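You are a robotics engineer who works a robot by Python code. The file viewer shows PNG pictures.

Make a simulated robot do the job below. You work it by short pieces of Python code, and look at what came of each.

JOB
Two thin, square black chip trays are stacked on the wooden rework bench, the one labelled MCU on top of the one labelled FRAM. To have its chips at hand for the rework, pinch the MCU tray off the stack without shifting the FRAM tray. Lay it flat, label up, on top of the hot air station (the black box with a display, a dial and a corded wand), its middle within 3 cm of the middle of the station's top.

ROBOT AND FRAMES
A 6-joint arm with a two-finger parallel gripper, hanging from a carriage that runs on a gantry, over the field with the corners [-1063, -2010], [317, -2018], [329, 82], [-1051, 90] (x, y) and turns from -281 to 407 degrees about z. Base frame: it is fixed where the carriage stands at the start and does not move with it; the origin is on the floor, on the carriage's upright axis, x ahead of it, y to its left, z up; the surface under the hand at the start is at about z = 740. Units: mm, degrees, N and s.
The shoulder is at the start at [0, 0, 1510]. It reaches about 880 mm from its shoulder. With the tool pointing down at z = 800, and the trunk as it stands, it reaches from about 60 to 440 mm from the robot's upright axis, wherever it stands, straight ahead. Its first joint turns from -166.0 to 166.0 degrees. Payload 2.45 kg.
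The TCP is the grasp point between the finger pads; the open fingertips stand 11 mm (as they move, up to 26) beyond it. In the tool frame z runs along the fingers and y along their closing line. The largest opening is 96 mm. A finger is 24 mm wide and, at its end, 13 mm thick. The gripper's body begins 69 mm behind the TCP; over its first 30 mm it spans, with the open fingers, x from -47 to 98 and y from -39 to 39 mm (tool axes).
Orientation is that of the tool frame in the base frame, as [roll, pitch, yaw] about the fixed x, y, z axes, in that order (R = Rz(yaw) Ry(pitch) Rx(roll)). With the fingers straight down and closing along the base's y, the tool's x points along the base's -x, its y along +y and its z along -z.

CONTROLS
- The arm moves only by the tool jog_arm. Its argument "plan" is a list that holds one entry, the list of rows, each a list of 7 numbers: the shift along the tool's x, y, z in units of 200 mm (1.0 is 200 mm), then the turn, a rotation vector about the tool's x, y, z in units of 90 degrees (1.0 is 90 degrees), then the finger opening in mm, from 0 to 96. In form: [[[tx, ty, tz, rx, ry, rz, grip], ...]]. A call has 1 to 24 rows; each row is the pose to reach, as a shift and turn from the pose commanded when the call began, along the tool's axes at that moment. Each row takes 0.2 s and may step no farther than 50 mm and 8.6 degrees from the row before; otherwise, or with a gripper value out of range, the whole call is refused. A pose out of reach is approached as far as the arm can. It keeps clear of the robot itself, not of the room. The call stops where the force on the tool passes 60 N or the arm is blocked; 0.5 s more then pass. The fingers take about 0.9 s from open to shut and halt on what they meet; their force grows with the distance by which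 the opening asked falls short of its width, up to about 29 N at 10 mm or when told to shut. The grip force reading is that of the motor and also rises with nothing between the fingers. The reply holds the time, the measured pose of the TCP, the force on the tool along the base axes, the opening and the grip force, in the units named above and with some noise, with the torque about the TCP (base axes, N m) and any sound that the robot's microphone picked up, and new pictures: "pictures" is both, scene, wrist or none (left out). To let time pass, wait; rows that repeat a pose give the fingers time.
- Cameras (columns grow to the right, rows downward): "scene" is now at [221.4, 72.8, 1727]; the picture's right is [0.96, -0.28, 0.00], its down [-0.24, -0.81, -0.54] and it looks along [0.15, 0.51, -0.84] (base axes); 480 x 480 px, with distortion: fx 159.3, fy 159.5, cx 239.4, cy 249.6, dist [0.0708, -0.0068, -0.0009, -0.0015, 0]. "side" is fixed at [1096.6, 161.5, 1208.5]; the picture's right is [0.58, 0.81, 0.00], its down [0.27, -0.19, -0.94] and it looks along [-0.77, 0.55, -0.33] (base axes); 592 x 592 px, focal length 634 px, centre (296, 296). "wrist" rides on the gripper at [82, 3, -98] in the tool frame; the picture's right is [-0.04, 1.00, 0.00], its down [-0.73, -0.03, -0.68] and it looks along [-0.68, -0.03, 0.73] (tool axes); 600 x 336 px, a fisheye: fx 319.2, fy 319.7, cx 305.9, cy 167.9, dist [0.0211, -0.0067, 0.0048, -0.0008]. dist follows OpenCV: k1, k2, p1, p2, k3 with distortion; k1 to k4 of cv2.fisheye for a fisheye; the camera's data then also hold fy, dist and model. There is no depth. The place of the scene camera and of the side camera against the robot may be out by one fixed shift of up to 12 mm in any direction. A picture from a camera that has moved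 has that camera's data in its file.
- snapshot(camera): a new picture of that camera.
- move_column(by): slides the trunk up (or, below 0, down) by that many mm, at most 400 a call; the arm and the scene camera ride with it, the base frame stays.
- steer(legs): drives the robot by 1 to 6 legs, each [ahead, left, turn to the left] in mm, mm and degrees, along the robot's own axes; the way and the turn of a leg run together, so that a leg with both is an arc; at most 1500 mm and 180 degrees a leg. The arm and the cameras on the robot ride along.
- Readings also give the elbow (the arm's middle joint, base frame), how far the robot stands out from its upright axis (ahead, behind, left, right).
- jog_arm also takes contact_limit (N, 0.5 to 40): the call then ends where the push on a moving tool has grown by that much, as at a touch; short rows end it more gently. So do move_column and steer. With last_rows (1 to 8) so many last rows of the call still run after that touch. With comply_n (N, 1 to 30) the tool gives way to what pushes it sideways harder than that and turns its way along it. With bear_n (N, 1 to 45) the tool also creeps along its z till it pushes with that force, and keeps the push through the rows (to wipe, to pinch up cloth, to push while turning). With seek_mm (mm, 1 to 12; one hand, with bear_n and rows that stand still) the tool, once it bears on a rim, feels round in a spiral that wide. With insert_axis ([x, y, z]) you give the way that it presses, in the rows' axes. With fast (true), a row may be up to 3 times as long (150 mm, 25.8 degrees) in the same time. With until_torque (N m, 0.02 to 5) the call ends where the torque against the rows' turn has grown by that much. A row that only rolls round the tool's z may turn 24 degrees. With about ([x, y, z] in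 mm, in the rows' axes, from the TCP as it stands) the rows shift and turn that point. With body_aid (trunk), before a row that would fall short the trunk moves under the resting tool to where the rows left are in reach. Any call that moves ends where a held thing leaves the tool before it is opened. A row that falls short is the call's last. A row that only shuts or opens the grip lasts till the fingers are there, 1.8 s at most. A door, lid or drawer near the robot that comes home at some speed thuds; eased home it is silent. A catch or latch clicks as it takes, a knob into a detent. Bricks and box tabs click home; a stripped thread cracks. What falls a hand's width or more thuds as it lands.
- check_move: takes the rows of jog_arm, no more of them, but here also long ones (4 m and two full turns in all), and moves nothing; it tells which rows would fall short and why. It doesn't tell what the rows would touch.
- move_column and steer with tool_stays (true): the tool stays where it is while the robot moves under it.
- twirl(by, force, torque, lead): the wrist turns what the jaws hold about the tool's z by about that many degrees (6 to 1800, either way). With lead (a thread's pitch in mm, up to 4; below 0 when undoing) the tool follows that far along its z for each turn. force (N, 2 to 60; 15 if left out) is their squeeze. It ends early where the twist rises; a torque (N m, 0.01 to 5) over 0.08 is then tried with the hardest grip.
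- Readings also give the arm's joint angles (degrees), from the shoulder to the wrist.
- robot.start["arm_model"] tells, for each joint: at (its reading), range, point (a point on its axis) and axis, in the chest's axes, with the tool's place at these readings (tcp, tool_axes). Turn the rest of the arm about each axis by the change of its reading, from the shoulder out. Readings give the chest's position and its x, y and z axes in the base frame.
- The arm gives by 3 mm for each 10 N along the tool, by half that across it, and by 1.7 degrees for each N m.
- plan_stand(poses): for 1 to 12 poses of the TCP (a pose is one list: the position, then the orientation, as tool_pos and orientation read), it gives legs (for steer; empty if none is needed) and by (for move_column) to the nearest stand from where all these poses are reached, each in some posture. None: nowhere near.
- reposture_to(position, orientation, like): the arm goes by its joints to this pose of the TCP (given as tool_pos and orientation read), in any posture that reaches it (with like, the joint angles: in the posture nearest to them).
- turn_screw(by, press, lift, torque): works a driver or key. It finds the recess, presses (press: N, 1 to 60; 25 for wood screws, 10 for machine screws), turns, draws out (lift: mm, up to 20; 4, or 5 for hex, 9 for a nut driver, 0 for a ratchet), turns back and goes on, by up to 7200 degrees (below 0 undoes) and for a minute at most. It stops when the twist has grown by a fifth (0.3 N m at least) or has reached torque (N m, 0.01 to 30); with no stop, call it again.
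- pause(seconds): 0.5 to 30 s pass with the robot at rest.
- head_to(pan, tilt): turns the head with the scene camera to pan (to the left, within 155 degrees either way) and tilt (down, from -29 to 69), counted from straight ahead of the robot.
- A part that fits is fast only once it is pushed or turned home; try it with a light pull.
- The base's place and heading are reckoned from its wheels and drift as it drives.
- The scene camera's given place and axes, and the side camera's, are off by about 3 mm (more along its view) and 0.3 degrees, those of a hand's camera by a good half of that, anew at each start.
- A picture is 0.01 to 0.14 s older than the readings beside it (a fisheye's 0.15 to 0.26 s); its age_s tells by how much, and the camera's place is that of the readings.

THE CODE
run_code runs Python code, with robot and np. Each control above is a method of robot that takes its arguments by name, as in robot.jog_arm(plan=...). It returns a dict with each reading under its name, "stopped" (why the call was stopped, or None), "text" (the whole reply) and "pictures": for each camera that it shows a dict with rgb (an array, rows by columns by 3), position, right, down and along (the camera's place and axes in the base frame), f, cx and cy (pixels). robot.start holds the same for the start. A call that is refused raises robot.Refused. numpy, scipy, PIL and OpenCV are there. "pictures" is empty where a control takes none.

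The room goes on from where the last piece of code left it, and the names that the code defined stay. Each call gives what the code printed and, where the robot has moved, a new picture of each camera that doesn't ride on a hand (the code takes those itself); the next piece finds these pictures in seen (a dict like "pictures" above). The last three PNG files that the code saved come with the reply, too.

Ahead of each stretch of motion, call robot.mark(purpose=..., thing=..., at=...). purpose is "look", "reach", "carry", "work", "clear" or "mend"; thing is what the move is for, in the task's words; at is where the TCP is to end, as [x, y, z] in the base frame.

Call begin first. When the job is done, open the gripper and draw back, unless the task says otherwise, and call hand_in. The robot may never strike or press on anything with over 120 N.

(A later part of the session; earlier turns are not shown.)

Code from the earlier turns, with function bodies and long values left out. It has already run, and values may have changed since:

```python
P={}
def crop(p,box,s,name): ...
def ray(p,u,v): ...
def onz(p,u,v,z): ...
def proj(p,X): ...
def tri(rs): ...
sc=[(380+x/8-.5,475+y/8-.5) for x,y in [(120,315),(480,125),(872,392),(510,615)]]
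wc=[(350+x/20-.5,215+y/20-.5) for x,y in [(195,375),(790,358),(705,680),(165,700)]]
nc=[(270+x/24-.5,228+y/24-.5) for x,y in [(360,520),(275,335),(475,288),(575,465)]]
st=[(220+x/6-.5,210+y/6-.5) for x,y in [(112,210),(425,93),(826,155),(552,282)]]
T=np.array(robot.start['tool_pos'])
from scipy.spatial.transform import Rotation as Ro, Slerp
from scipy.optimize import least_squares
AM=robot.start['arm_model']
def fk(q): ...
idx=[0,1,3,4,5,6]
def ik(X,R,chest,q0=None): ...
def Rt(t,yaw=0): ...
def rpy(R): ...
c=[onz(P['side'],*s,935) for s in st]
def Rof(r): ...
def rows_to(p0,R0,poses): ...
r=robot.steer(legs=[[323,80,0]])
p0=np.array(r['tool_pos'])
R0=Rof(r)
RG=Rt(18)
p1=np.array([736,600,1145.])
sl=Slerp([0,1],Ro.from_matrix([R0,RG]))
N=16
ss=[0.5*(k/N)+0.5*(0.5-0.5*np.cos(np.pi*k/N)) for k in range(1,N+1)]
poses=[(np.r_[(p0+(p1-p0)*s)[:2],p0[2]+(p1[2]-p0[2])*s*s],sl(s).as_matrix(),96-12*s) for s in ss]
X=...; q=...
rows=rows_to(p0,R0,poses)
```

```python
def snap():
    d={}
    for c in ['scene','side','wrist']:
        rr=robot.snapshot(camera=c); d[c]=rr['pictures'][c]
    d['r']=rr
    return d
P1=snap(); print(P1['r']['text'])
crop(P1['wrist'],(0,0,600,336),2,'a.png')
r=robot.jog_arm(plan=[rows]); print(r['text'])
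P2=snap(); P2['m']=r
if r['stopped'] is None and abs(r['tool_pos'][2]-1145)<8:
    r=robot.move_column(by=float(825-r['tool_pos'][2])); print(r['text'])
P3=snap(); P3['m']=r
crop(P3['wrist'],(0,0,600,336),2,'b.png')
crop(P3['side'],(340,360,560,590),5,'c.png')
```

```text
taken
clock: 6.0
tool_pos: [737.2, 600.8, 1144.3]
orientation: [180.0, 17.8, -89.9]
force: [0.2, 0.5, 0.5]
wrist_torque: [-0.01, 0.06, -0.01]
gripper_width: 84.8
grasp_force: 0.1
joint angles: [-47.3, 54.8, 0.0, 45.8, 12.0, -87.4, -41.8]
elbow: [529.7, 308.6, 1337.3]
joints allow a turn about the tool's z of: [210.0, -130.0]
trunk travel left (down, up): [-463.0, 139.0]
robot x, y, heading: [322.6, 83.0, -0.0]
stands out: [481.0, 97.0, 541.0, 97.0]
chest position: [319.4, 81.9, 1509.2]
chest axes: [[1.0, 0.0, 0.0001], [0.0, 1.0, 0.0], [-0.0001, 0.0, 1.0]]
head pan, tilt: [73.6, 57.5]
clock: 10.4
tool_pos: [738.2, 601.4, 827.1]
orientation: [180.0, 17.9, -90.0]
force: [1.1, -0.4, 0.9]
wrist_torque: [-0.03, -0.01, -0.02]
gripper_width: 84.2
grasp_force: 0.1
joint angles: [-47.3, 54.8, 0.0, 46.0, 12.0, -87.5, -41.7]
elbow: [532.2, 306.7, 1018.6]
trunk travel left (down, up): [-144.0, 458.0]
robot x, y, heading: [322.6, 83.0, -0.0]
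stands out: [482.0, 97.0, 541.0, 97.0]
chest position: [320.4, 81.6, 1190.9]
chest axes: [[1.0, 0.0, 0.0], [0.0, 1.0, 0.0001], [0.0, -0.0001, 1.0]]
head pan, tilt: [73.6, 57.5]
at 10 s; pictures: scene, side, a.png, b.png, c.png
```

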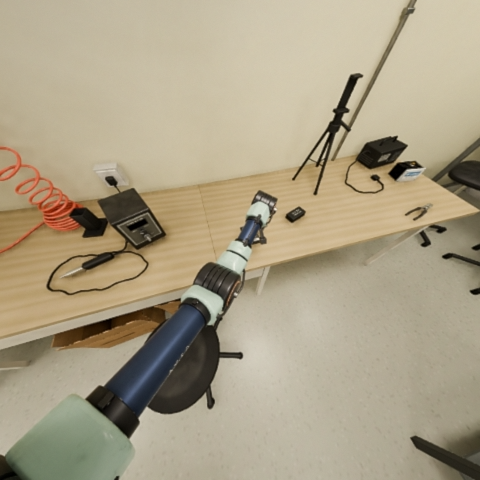

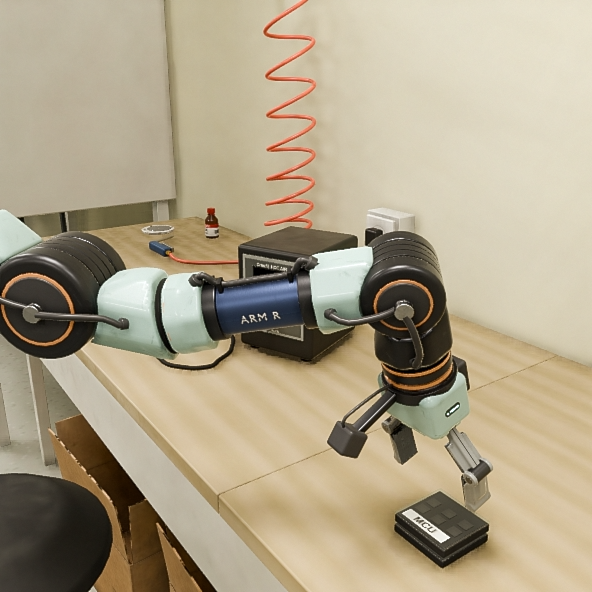

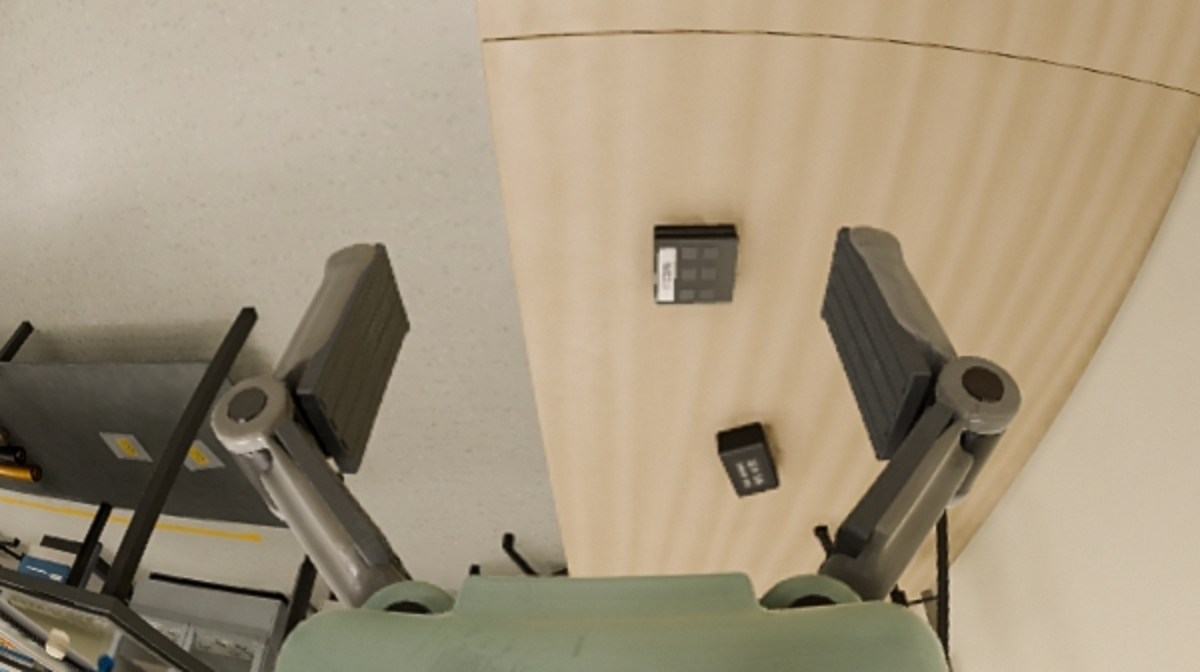

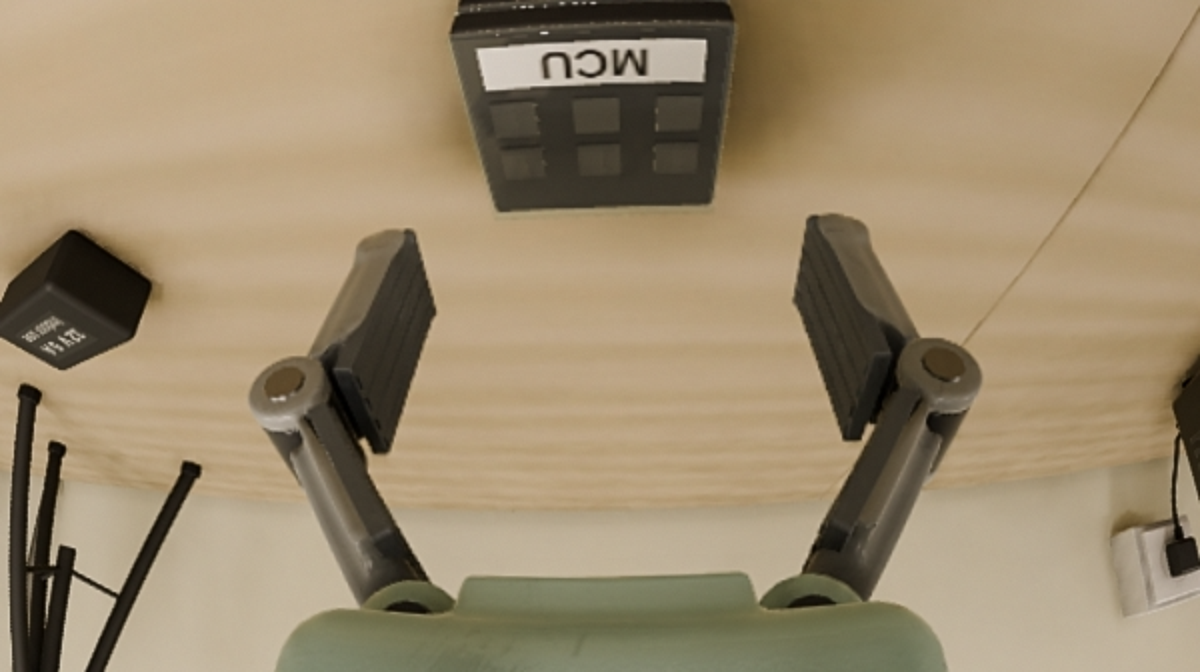

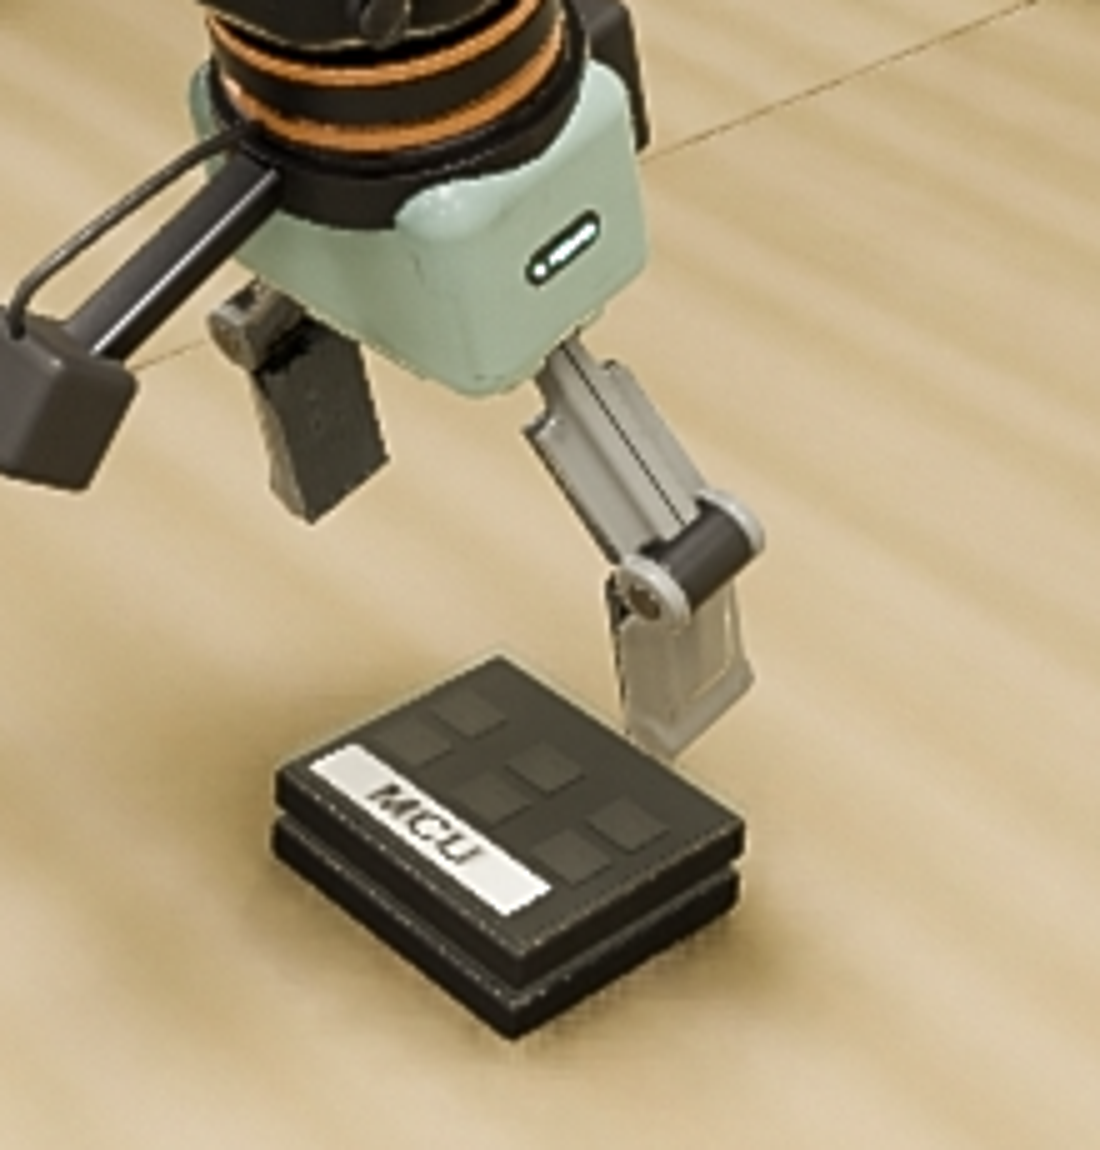

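```python
def avg(c,n=5):
    ps=[robot.snapshot(camera=c)['pictures'][c] for _ in range(n)]
    p=dict(ps[-1]); p['rgb']=np.mean([x['rgb'] for x in ps],0).round().astype(np.uint8)
    for k in ['position','right','down','along']: p[k]=np.mean([x[k] for x in ps],0)
    print(c,[x['position'] for x in ps])
    return p
W3=avg('wrist');S3=avg('side')
def gam(p,g=.65): return (255*(p['rgb']/255.)**g).astype(np.uint8)
crop(gam(W3),(170,0,450,170),5,'a.png')
crop(gam(S3),(380,420,500,575),8,'b.png')
crop(gam(P1['wrist']),(318,102,378,162),16,'c.png')
```

```text
wrist [array([733.6, 493.9, 894.1]), array([733.6, 493.9, 894.1]), array([733.6, 493.9, 894.1]), array([733.6, 493.9, 894.1]), array([733.6, 493.9, 894.1])]
side [array([1096.6,  161.5, 1208.5]), array([1096.6,  161.5, 1208.5]), array([1096.6,  161.5, 1208.5]), array([1096.6,  161.5, 1208.5]), array([1096.6,  161.5, 1208.5])]
at 10 s; pictures: a.png, b.png, c.png
```

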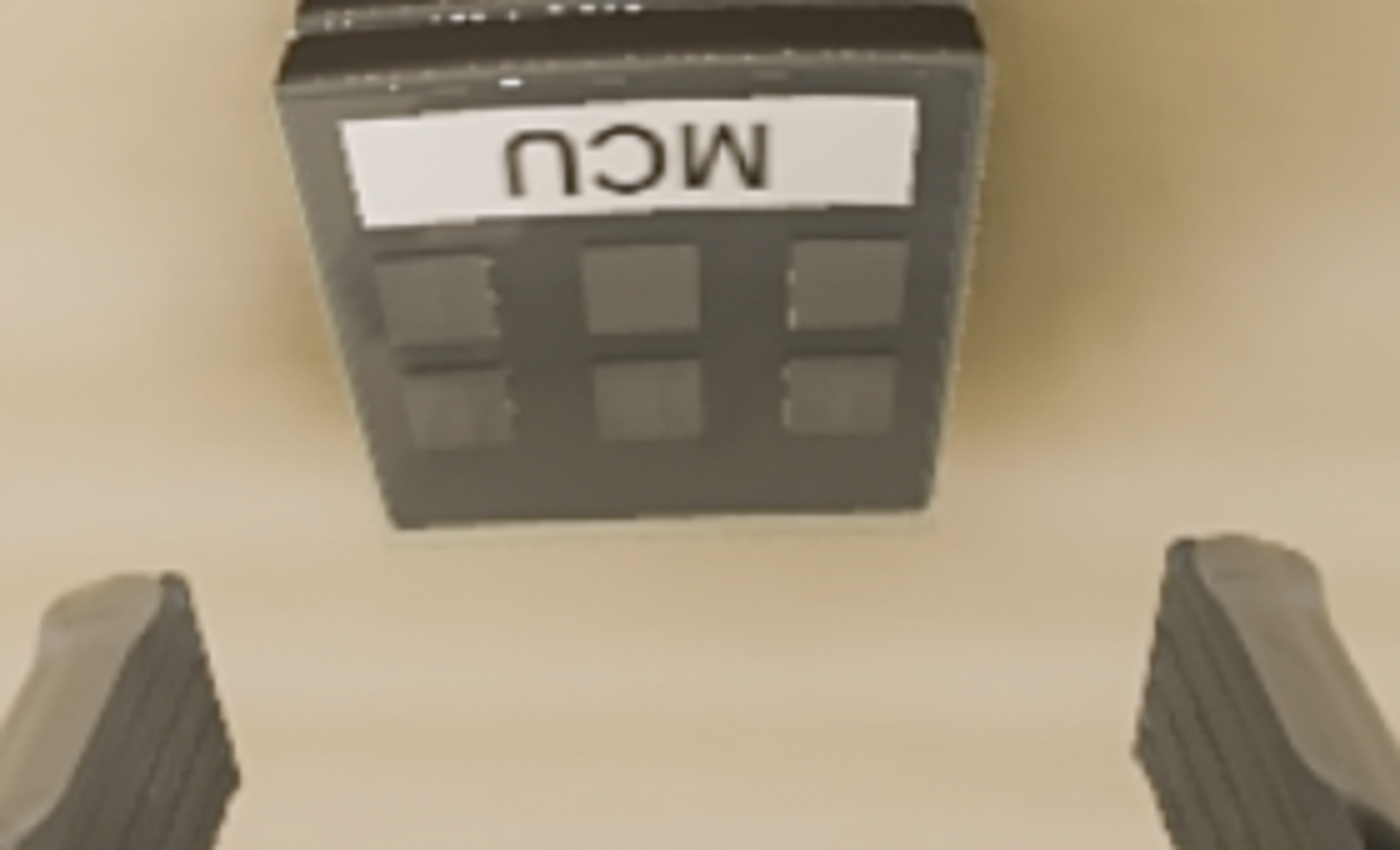

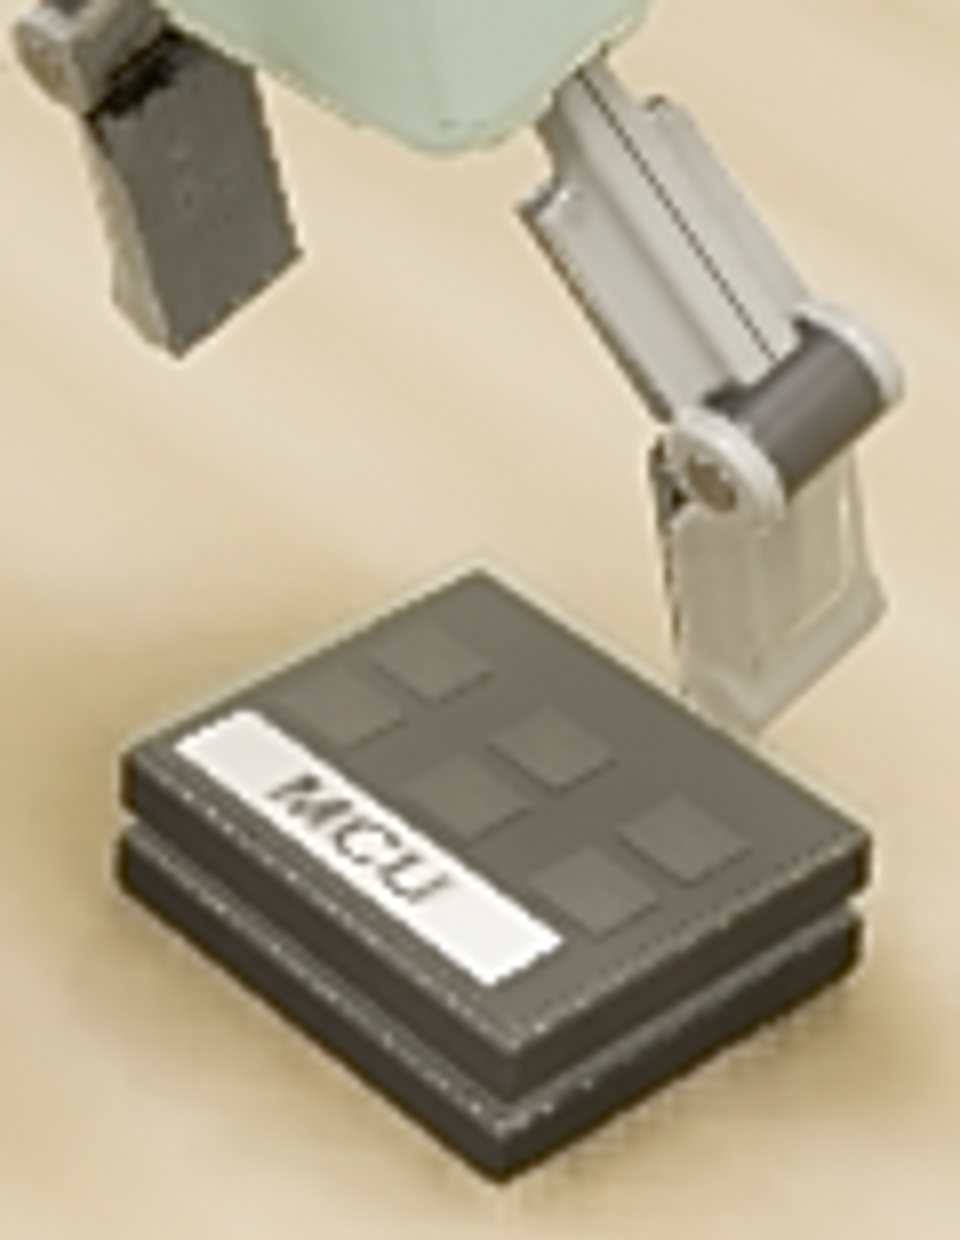

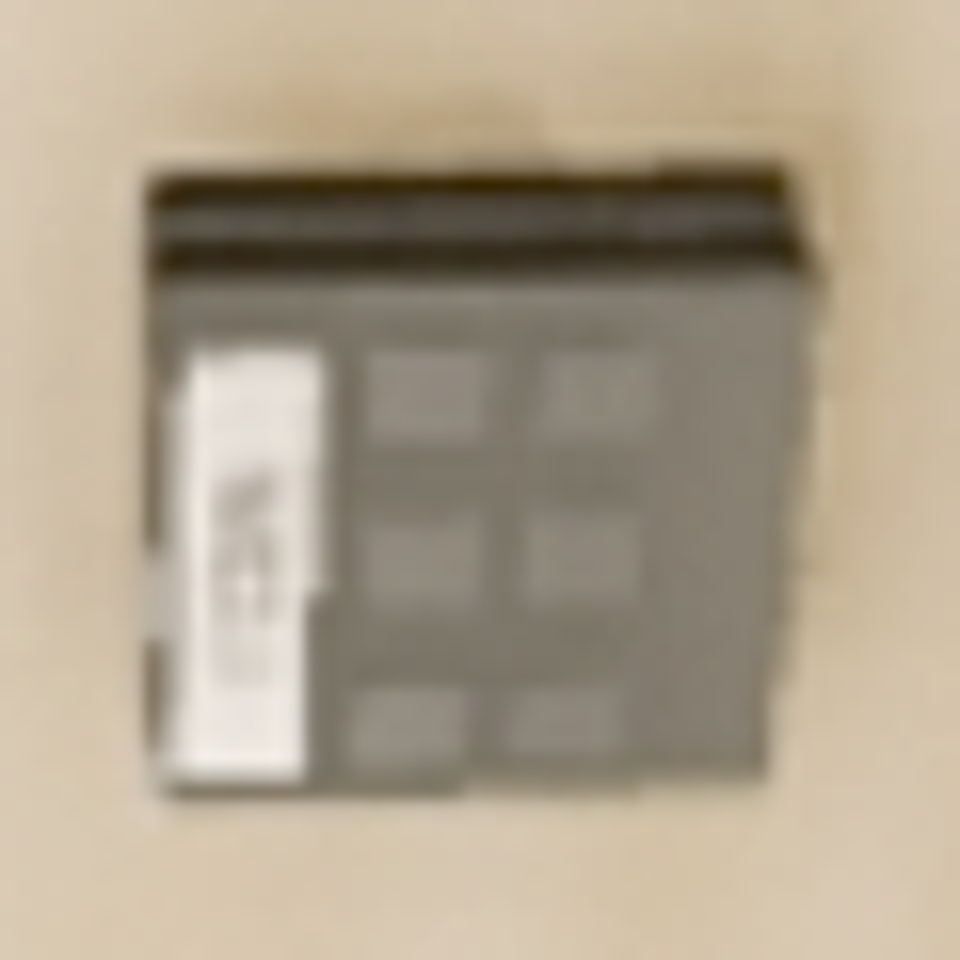

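```python
def px(o,s,pts): return [(o[0]+x/s-.5,o[1]+y/s-.5) for x,y in pts]
w3=px((170,0),5,[(988,55),(930,510),(394,531),(274,90)])
s3=px((380,420),8,[(119,757),(480,565),(874,832),(510,1055)])
w1=px((318,102),16,[(145,285),(818,272),(768,780),(150,800)])
wl=px((170,0),5,[(919,97),(912,205),(364,229),(339,121)])
sl_=px((380,420),8,[(172,746),(243,708),(564,939),(490,987)])
wp=px((170,0),5,[(1169,541),(1132,752),(185,574),(242,780)])
sp=px((380,420),8,[(179,358),(303,254)])
T=np.array(P3['m']['tool_pos']);R=Rof(P3['m'])
for a,b,c in zip(w3,s3,w1): print('corner',tri([ray(W3,*a),ray(S3,*b)]),tri([ray(W3,*a),ray(P1['wrist'],*c)]))
for a,b in zip(wl,sl_): print('label',tri([ray(W3,*a),ray(S3,*b)]))
for a,b in zip(wp,sp):
    X,e=tri([ray(W3,*a),ray(S3,*b)]); print('pad',X,e,R.T@(X-T))
def pads(W,T,R,pts,g):
    out=[]
    for a,b in ((pts[0],pts[2]),(pts[1],pts[3])):
        o,d1=ray(W,*a);_,d2=ray(W,*b)
        l=np.linalg.lstsq(np.c_[d1,-d2],R[:,1]*g,rcond=None)[0]
        A,B=o+l[0]*d1,o+l[1]*d2
        print(A,B,R.T@(A-T),R.T@(B-T)); out+=[A,B]
    return out
pads(W3,T,R,wp,84.3)
crop(gam(P['wrist']),(170,0,450,170),5,'a.png')
crop(gam(P['wrist']),(90,150,530,336),3,'b.png')
crop(gam(W3),(90,150,530,336),3,'c.png')
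```

```text
corner (array([708. , 569.3, 772.7]), [2.3920365500307033, 2.3920365500306464]) (array([706.5, 574.3, 766.4]), [1.6978241661158864, 1.6978241661158127])
corner (array([709.1, 633.4, 773.8]), [0.6057667670801671, 0.6057667670802536]) (array([707.1, 642.2, 764.6]), [0.6403823897208928, 0.6403823897209201])
corner (array([772.6, 638.5, 769.1]), [0.19558970323220612, 0.19558970323244043]) (array([773.4, 642. , 765.4]), [0.37000504167327686, 0.3700050416735332])
corner (array([772.1, 572.6, 768.5]), [1.8436977077278778, 1.843697707728074]) (array([772.2, 574.1, 768.2]), [0.9133412102619092, 0.9133412102618352])
label (array([714.8, 571.1, 777.8]), [1.8049008745479855, 1.804900874548259])
label (array([715. , 583.1, 778.3]), [1.348315425753357, 1.3483154257533505])
label (array([765.9, 587.5, 773.5]), [0.7792968763243705, 0.7792968763245609])
label (array([765.8, 574.7, 772.8]), [1.19717363527437, 1.1971736352744846])
pad [701.9 578.9 824.5] [0.8704087106246431, 0.8704087106246666] [22.2 36.3 -4.4]
pad [699.4 604.1 827.5] [2.2534371194492095, 2.253437119448988] [-2.7 38.8  0.5]
[695.3 596.4 808.8] [779.6 596.3 808.7] [10.4 42.9 15.9] [ 10.5 -41.4  15.9]
[695.3 618.8 815.8] [779.6 618.8 815.8] [-13.   42.9  16.1] [-13.1 -41.4  16.1]
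at 10 s; pictures: a.png, b.png, c.png
```

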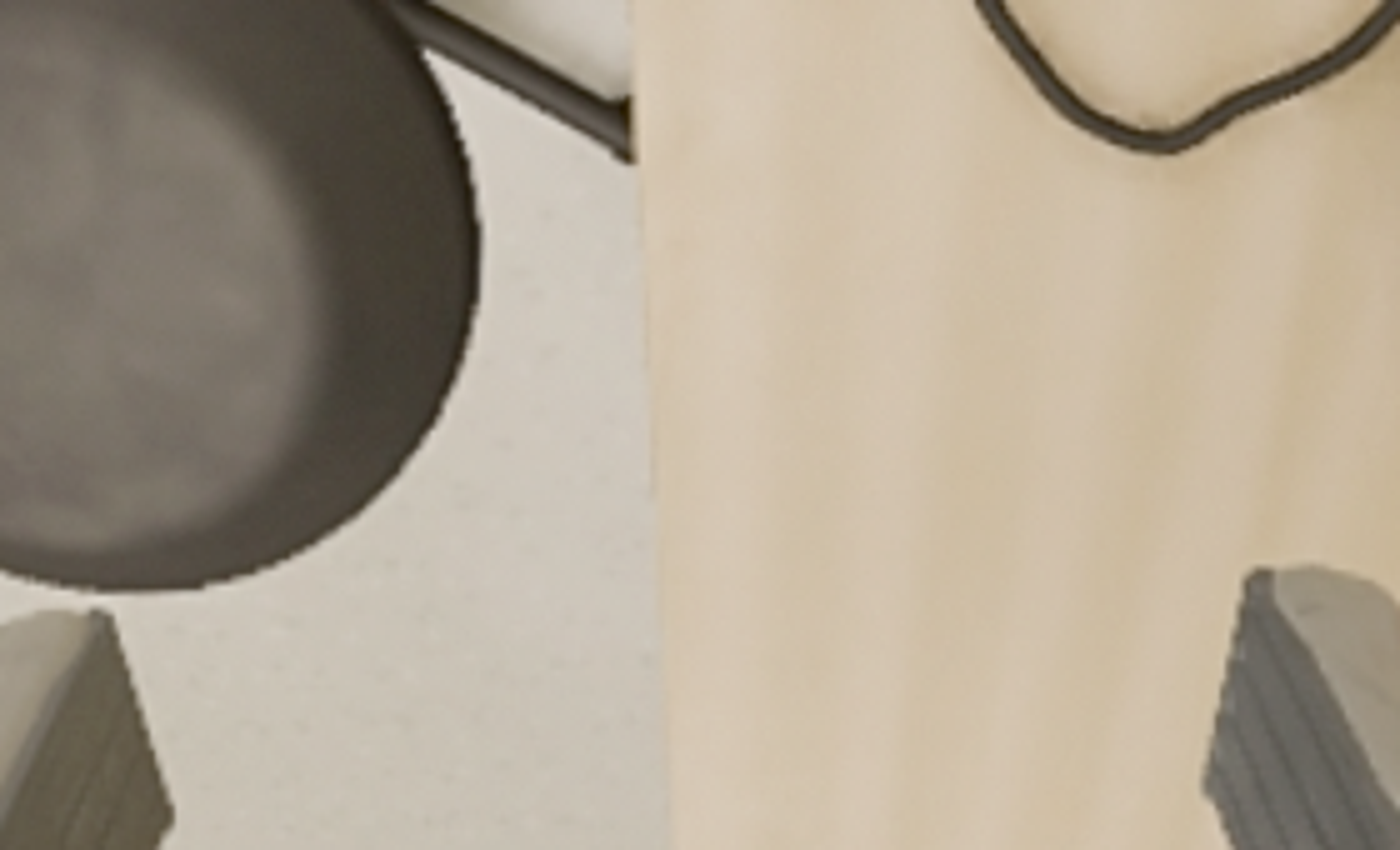

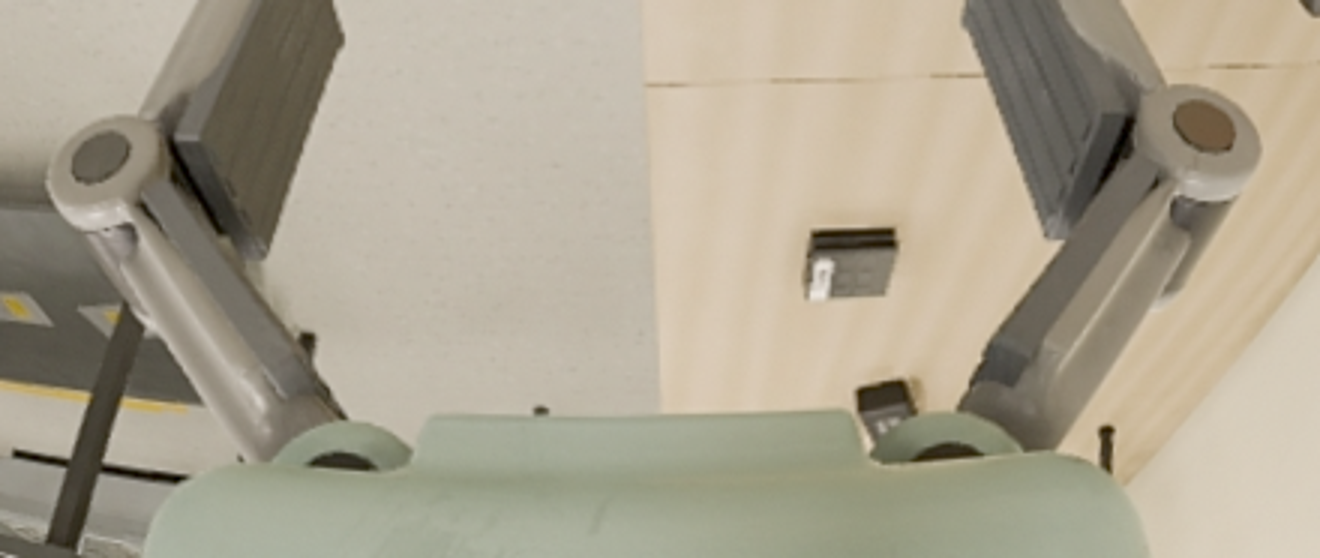

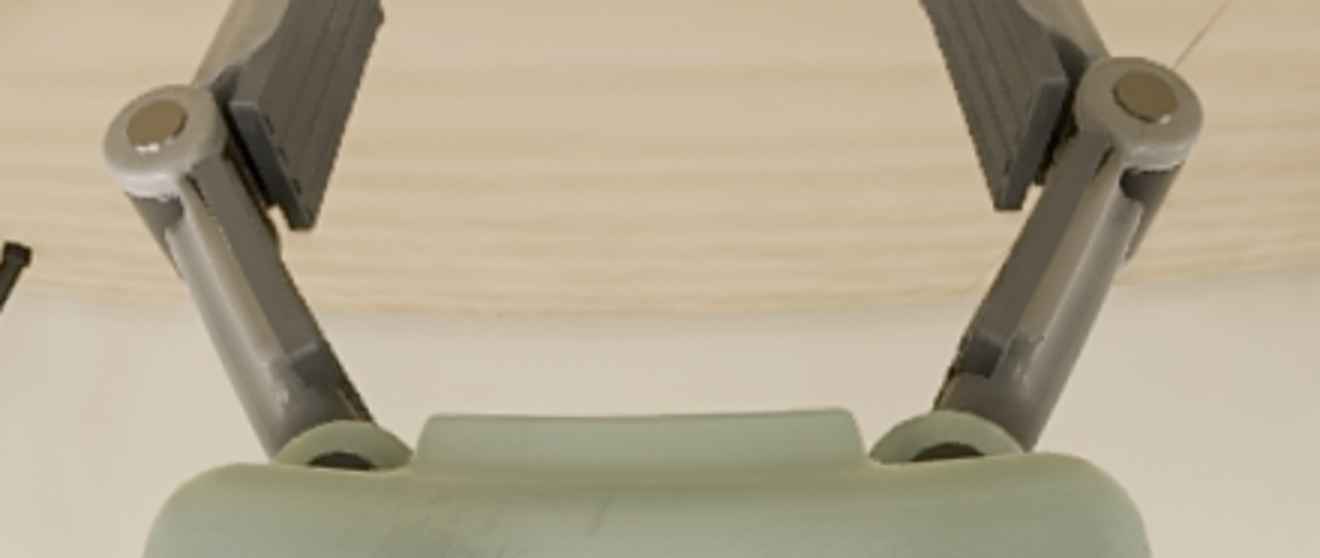

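```python
pd=pads(W3,T,R,wp,84.3)
wp0=px((170,0),5,[(1244,571),(1202,787),(111,612),(177,817)])
pads(P['wrist'],np.array(robot.start['tool_pos']),Rof(robot.start),wp0,95.9)
def sq(x):
    Rz=Ro.from_euler('z',x[3],degrees=True).as_matrix()
    return np.array([x[:3]+Rz@np.array([a,b,0])*x[4]/2 for a,b in [(-1,-1),(-1,1),(1,1),(1,-1)]])
def sh(p,d):
    q=dict(p);q['position']=p['position']+d;return q
def f(x):
    C=sq(x);S=sh(S3,x[5:8])
    return np.r_[(proj(W3,C)-w3).ravel(),(proj(S,C)-s3).ravel(),(proj(S,[pd[0],pd[2]])-sp).ravel(),.3*(proj(P1['wrist'],C)-w1).ravel(),x[5:8]/15]
s=least_squares(f,[738,608,766,0,69,0,0,0]); print(s.x,s.fun,np.sqrt(np.diag(np.linalg.inv(s.jac.T@s.jac)))*.5)
FIT=s.x
for z in (762,764,766,768): print(z,[onz(W3,*a,z) for a in w3])
print('cam in tool',R.T@(W3['position']-T), Rof(robot.start).T@(P['wrist']['position']-robot.start['tool_pos']), Rof(P2['m']).T@(P2['wrist']['position']-P2['m']['tool_pos']))
S=sh(S3,FIT[5:8])
for i in (0,2,3):
    print([(dz,((proj(S,sq(FIT)[i]-[0,0,dz])[0]+.5-[380,420])*8).round().tolist()) for dz in (0,8,12,20)])
crop(gam(P1['side']),(190,100,330,210),8,'a.png')
crop(gam(P2['side']),(380,60,592,260),5,'b.png')
```

```text
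[695.3 596.4 808.8] [779.6 596.3 808.7] [10.4 42.9 15.9] [ 10.5 -41.4  15.9]
[695.3 618.8 815.8] [779.6 618.8 815.8] [-13.   42.9  16.1] [-13.1 -41.4  16.1]
[ 167.4  514.7 1083.3] [ 167.6  418.8 1083.4] [10.  46.6  9.4] [  9.6 -49.3   9.1]
[ 191.1  514.9 1083.6] [ 191.   419.  1083.6] [-13.7  46.9   9. ] [-13.8 -49.    9. ]
[740.6 611.5 763.2  -0.1  67.3  -3.9  14.4 -13.4] [-0.6 -0.4  0.   0.5  0.1  0.1  0.3 -0.7  0.  -0.6 -0.4  0.1  0.3  0.1
  0.3 -0.5 -0.2  0.4 -0.1  0.6  0.9 -0.1  0.6 -0.1  0.5 -0.1  0.7 -0.2
 -0.3  1.  -0.9] [0.1 0.7 0.8 0.2 0.5 2.8 2.9 2.7]
762 [array([706.4, 578.9, 762. ]), array([706.9, 646. , 762. ]), array([774.8, 646.3, 762. ]), array([774.8, 578.9, 762. ])]
764 [array([706.8, 577.6, 764. ]), array([707.3, 643.7, 764. ]), array([774.2, 644. , 764. ]), array([774.2, 577.6, 764. ])]
766 [array([707.2, 576.3, 766. ]), array([707.7, 641.4, 766. ]), array([773.5, 641.7, 766. ]), array([773.6, 576.4, 766. ])]
768 [array([707.6, 575. , 768. ]), array([708.1, 639.1, 768. ]), array([772.9, 639.4, 768. ]), array([773. , 575.1, 768. ])]
cam in tool [ 81.7   4.6 -96.8] [ 81.6   2.3 -99.4] [ 81.1   2.5 -98. ]
[(0, [119.0, 752.0]), (8, [116.0, 803.0]), (12, [115.0, 828.0]), (20, [112.0, 878.0])]
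[(0, [876.0, 833.0]), (8, [870.0, 884.0]), (12, [867.0, 910.0]), (20, [860.0, 961.0])]
[(0, [512.0, 1051.0]), (8, [507.0, 1105.0]), (12, [505.0, 1132.0]), (20, [500.0, 1185.0])]
at 10 s; pictures: a.png, b.png
```

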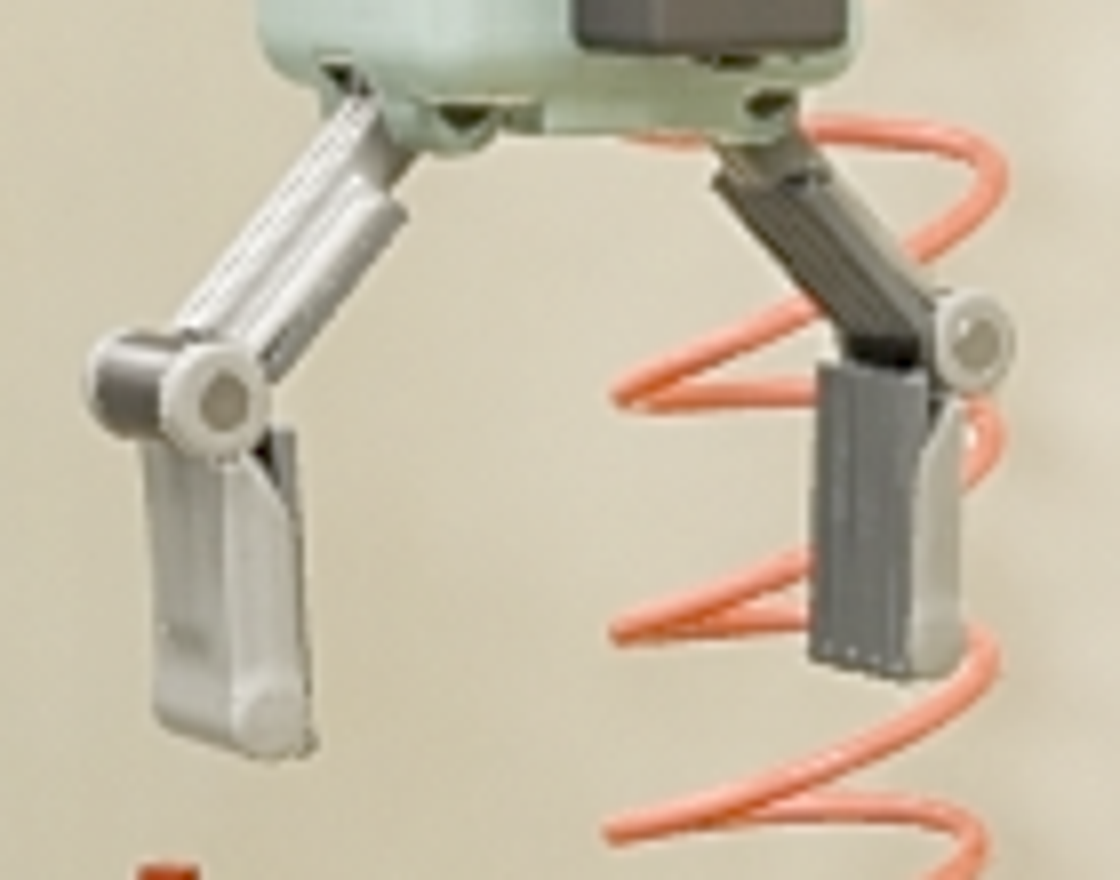

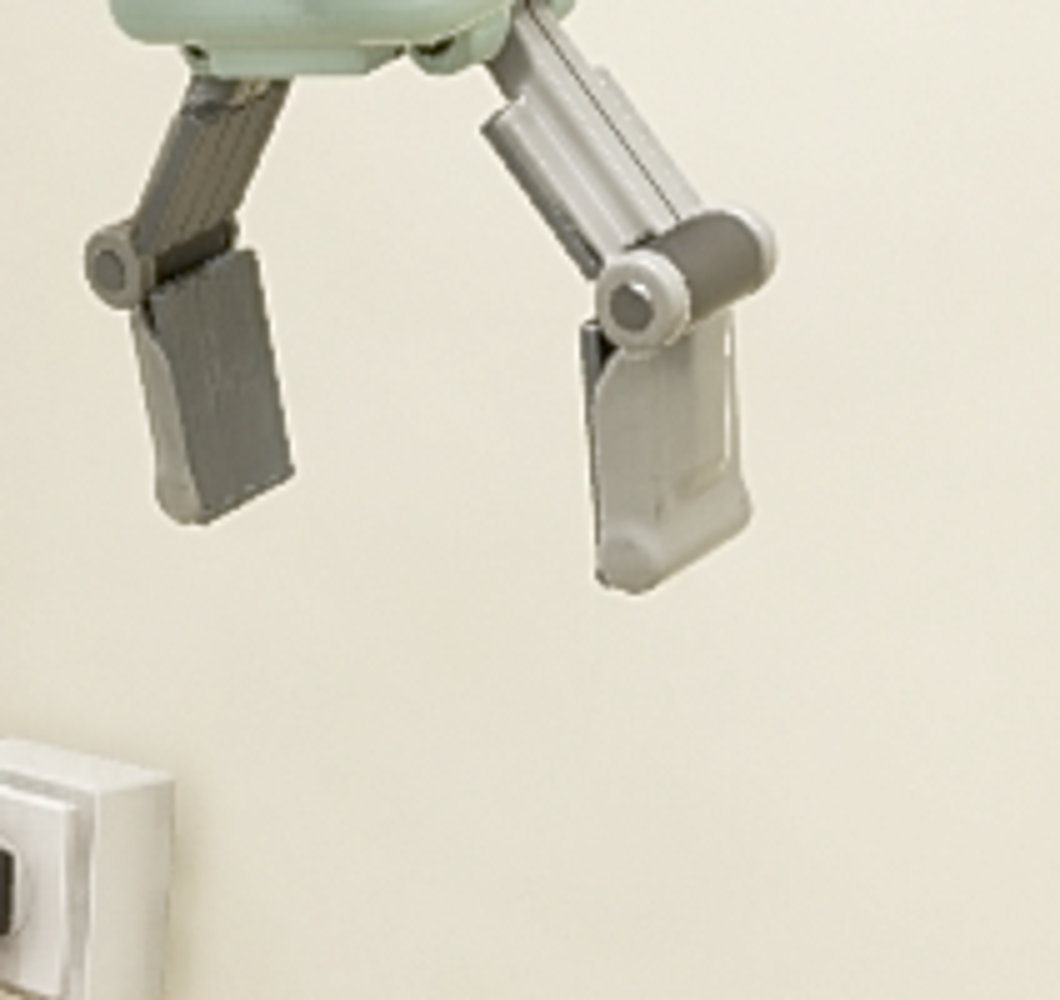

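```python
def Rc(p): return np.array([p['right'],p['down'],p['along']]).T
def carry(X,pa,pb): return (Rc(pb)@Rc(pa).T@(np.atleast_2d(X)-pa['position']).T).T+pb['position']
pd0=pads(P['wrist'],np.array(robot.start['tool_pos']),Rof(robot.start),wp0,95.9)
pd1=carry(pd0,P['wrist'],P1['wrist']); pd2=carry(pd,W3,P2['wrist'])
print('open pads in present tool frame',(R.T@(carry(pd0,P['wrist'],W3)-T).T).T)
sp1=px((190,100),8,[(810,660),(908,681)]); sp2=px((380,60),5,[(206,524),(295,473)])
def sh2(p,d,rv):
    q=sh(p,d);M=Ro.from_rotvec(rv,degrees=True).as_matrix()
    for k in ['right','down','along']: q[k]=M@p[k]
    return q
def f(x):
    C=sq(x);S=sh2(S3,x[5:8],x[8:11])
    return np.r_[(proj(W3,C)-w3).ravel(),(proj(S,C)-s3).ravel(),(proj(S,[pd[0],pd[2]])-sp).ravel(),.5*(proj(S,pd1[[0,2]])-sp1).ravel(),.5*(proj(S,pd2[[0,2]])-sp2).ravel(),.3*(proj(P1['wrist'],C)-w1).ravel(),x[5:8]/15,x[8:11]/.6]
s=least_squares(f,np.r_[FIT[:8],0,0,0]); print(s.x,s.fun,np.sqrt(np.diag(np.linalg.inv(s.jac.T@s.jac)))*.5)
FIT=s.x; SC=sh2(S3,FIT[5:8],FIT[8:11])
# finger linkage from side picture 1
def onx(p,u,v,x):
    o,d=ray(p,u,v); return o+d*(x-o[0])/d[0]
for a in px((190,100),8,[(224,400),(974,341),(380,95),(768,85)]): print(onx(SC,*a,pd1[:,0].mean()+13))
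```

```text
[ 167.4  514.7 1083.3] [ 167.6  418.8 1083.4] [10.  46.6  9.4] [  9.6 -49.3   9.1]
[ 191.1  514.9 1083.6] [ 191.   419.  1083.6] [-13.7  46.9   9. ] [-13.8 -49.    9. ]
open pads in present tool frame [[  9.9  48.6  12. ]
 [  9.9 -47.3  11.7]
 [-13.7  48.8  11.7]
 [-13.5 -47.1  11.6]]
[740.8 613.4 761.   -0.   68.5   8.5   7.4  -3.9  -0.   -0.    0.4] [-0.6 -0.6  0.2  0.5  0.1  0.2  0.  -0.8  0.5 -0.8 -0.   0.2 -0.   0.2
  0.1 -0.8 -0.2  0.4 -0.3  1.  -0.5 -0.1 -0.7 -0.2  0.5 -0.2  0.5  0.2
  1.1 -0.4  0.9 -0.4  0.8 -0.2  0.9 -0.3  0.6  0.5 -0.3 -0.  -0.   0.7] [0.1 0.5 0.6 0.2 0.3 1.9 2.2 2.3 0.2 0.2 0.2]
[ 512.3  487.7 1130.3]
[ 512.3  608.2 1130.7]
[ 512.3  512.3 1167.4]
[ 512.3  573.  1166.8]
at 10 s; pictures: none, as the robot has not moved
```

```python
d=np.array([3.3,5,-52.])
robot.mark(purpose='reach',thing='MCU tray',at=[float(v) for v in T+d])
def ease(u): return .5-.5*np.cos(np.pi*np.clip(u,0,1))
N=7
poses=[(np.r_[d[:2]*ease(k/4),d[2]*ease(k/N)],RG,78) for k in range(1,N+1)]
r=robot.jog_arm(plan=[rows_to(np.zeros(3),RG,poses)]); print(r['text']); M4=r
W4=avg('wrist',3);S4=avg('side',3)
crop(gam(W4),(170,40,450,210),5,'a.png')
crop(gam(S4),(380,440,510,580),8,'b.png')
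print((proj(W4,sq(FIT))+.5-[170,40])*5)
```

```text
clock: 12.2
tool_pos: [739.3, 606.6, 774.0]
orientation: [180.0, 17.9, -90.0]
force: [-0.1, -0.1, 0.1]
wrist_torque: [0.02, 0.01, 0.0]
gripper_width: 77.7
grasp_force: 0.2
joint angles: [-47.5, 57.7, 0.0, 30.3, 12.4, -75.0, -44.3]
elbow: [536.9, 316.3, 1031.6]
joints allow a turn about the tool's z of: [210.0, -120.0]
trunk travel left (down, up): [-144.0, 458.0]
robot x, y, heading: [322.6, 83.0, -0.0]
stands out: [480.0, 97.0, 546.0, 97.0]
chest position: [320.2, 81.4, 1191.0]
chest axes: [[1.0, 0.0, -0.0001], [0.0, 1.0, -0.0001], [0.0001, 0.0001, 1.0]]
head pan, tilt: [73.6, 57.5]
wrist [array([737. , 498.6, 843. ]), array([737. , 498.6, 843. ]), array([737. , 498.6, 843. ])]
side [array([1096.6,  161.5, 1208.5]), array([1096.6,  161.5, 1208.5]), array([1096.6,  161.5, 1208.5])]
[[1135.5  184. ]
 [1012.7  646.1]
 [ 378.2  664.9]
 [ 196.8  219.9]]
at 12 s; pictures: scene, side, a.png, b.png
```

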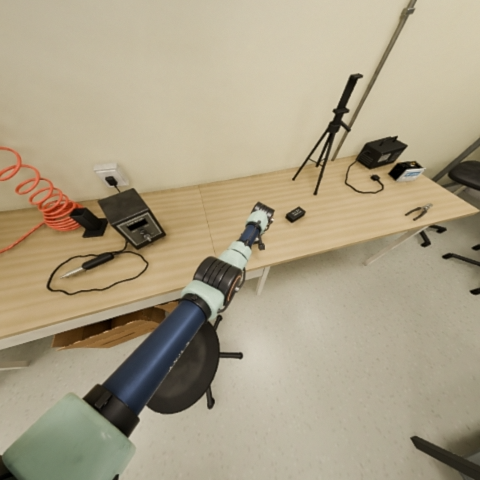

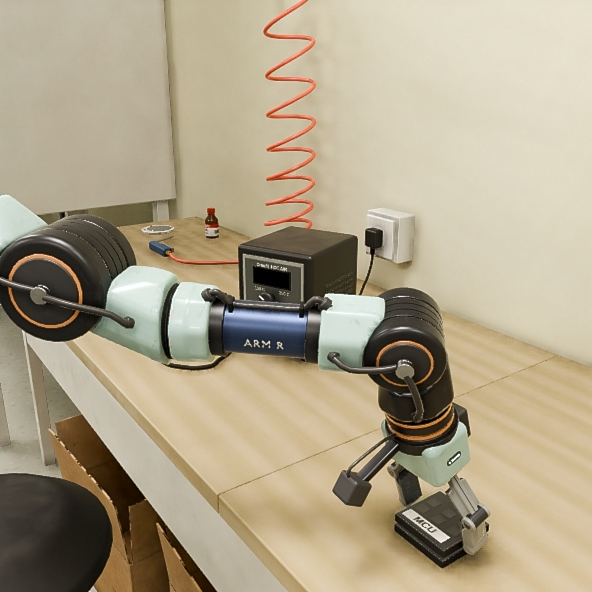

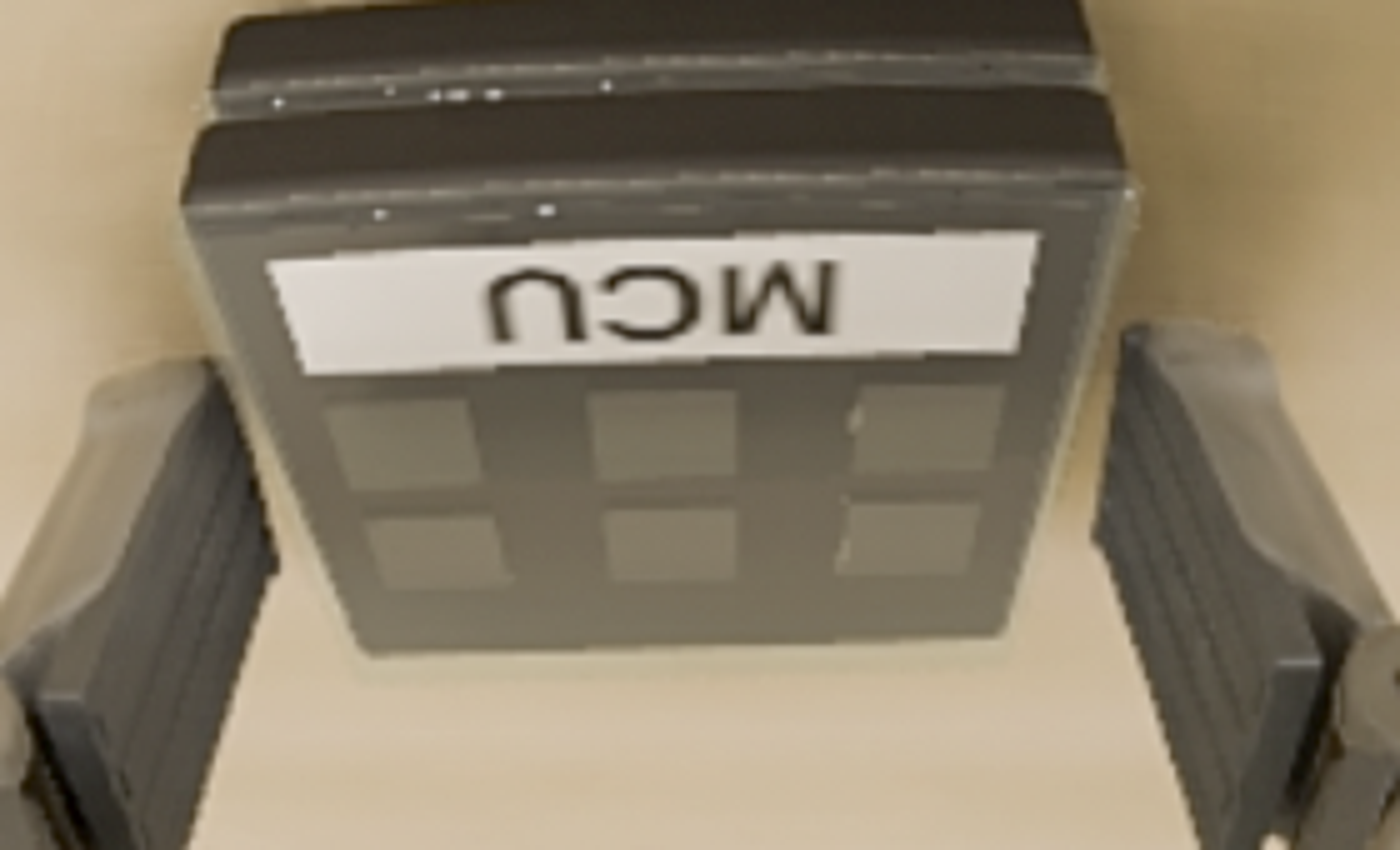

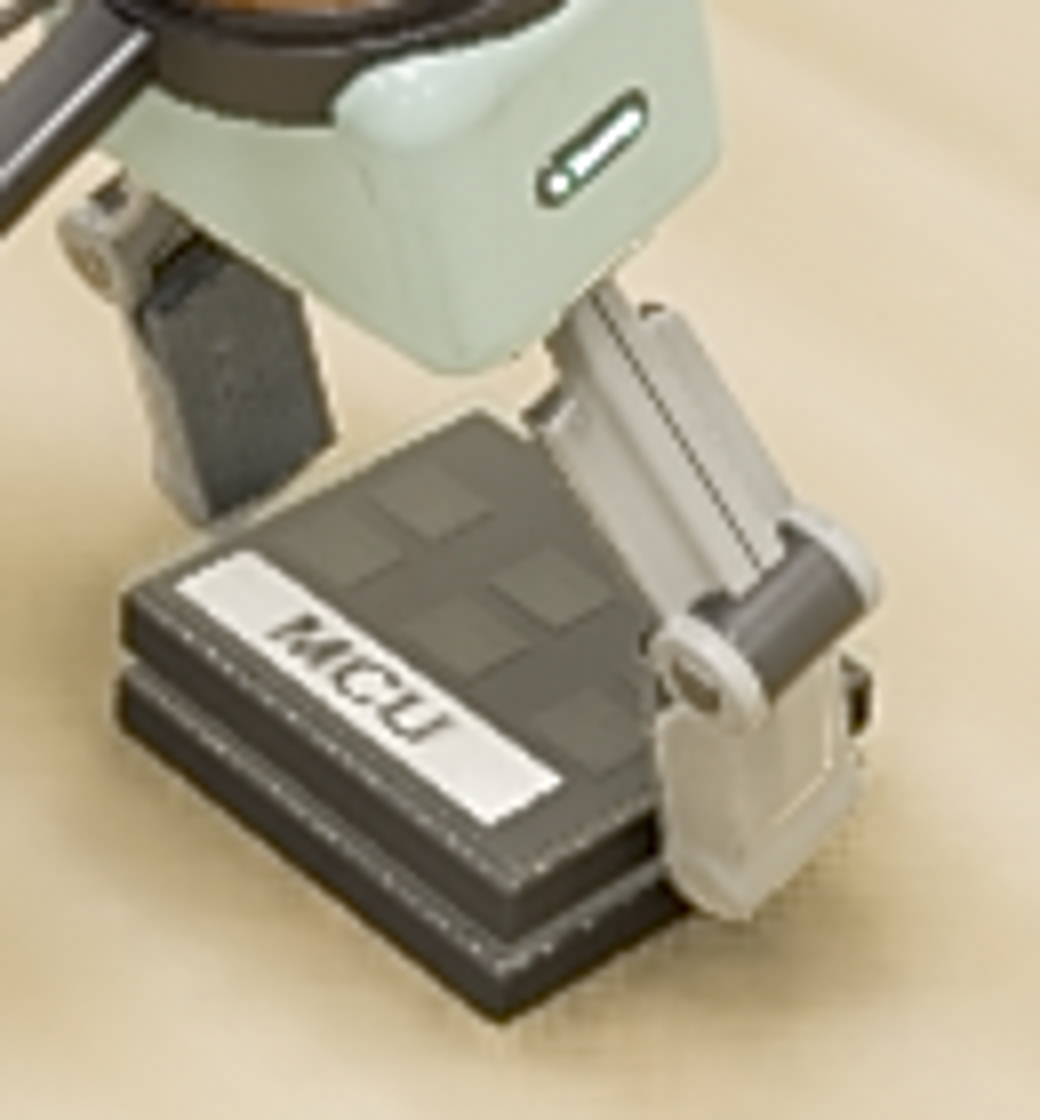

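```python
w4=px((170,40),5,[(1131,178),(1003,637),(364,658),(178,212)])
wl4=px((170,40),5,[(1040,231),(1018,351),(305,377),(268,260)])
wp4=px((170,40),5,[(1124,327),(1092,541),(222,362),(280,570)])
T4=np.array(M4['tool_pos']);R4=Rof(M4)
pd4=pads(W4,T4,R4,wp4,78)
for a,b in zip(w3+wl,w4+wl4): print(tri([ray(W3,*a),ray(W4,*b)]))
for size in (67.5,68.5,69.5):
    s=least_squares(lambda x:(proj(W4,sq(np.r_[x,size]))-w4).ravel(),FIT[:4]); print(size,s.x,s.fun)
print((proj(SC,pd4)+.5-[380,440])*8)
```

```text
[702.2 601.8 755.5] [780.2 601.9 755.7] [10.3 37.1 16.1] [ 10.1 -40.9  16. ]
[702.  625.1 762.3] [780.  625.3 762.6] [-14.   37.3  16.8] [-14.3 -40.7  16.6]
(array([705.6, 581.6, 757.8]), [0.12831030901127982, 0.1283103090111639])
(array([706.5, 650.5, 758.2]), [0.3804097176671296, 0.3804097176673361])
(array([776.3, 649.2, 759.4]), [0.7422144914435755, 0.7422144914436836])
(array([776.5, 580.6, 758.9]), [0.8055160725840881, 0.8055160725842682])
(array([712.4, 585.6, 759.6]), [0.09896667311606744, 0.09896667311615849])
(array([712.5, 598.8, 760.5]), [0.16993801786697615, 0.16993801786700868])
(array([769.9, 597.1, 762.2]), [0.7805053472329913, 0.7805053472331368])
(array([769.8, 583.3, 762. ]), [0.606991731123163, 0.6069917311230825])
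67.5 [741.7 610.4 762.5  -0.3] [-0.6 -0.6  0.1  1.2  0.1  0.5  0.5 -0.6]
68.5 [741.8 612.  761.3  -0.3] [-0.6 -0.6  0.1  1.2  0.1  0.5  0.5 -0.6]
69.5 [741.8 613.7 760.1  -0.3] [-0.6 -0.6  0.1  1.2  0.1  0.5  0.5 -0.6]
[[220.7 545. ]
 [665.2 872.5]
 [343.8 441. ]
 [792.6 752.8]]
at 12 s; pictures: none, as the robot has not moved
```

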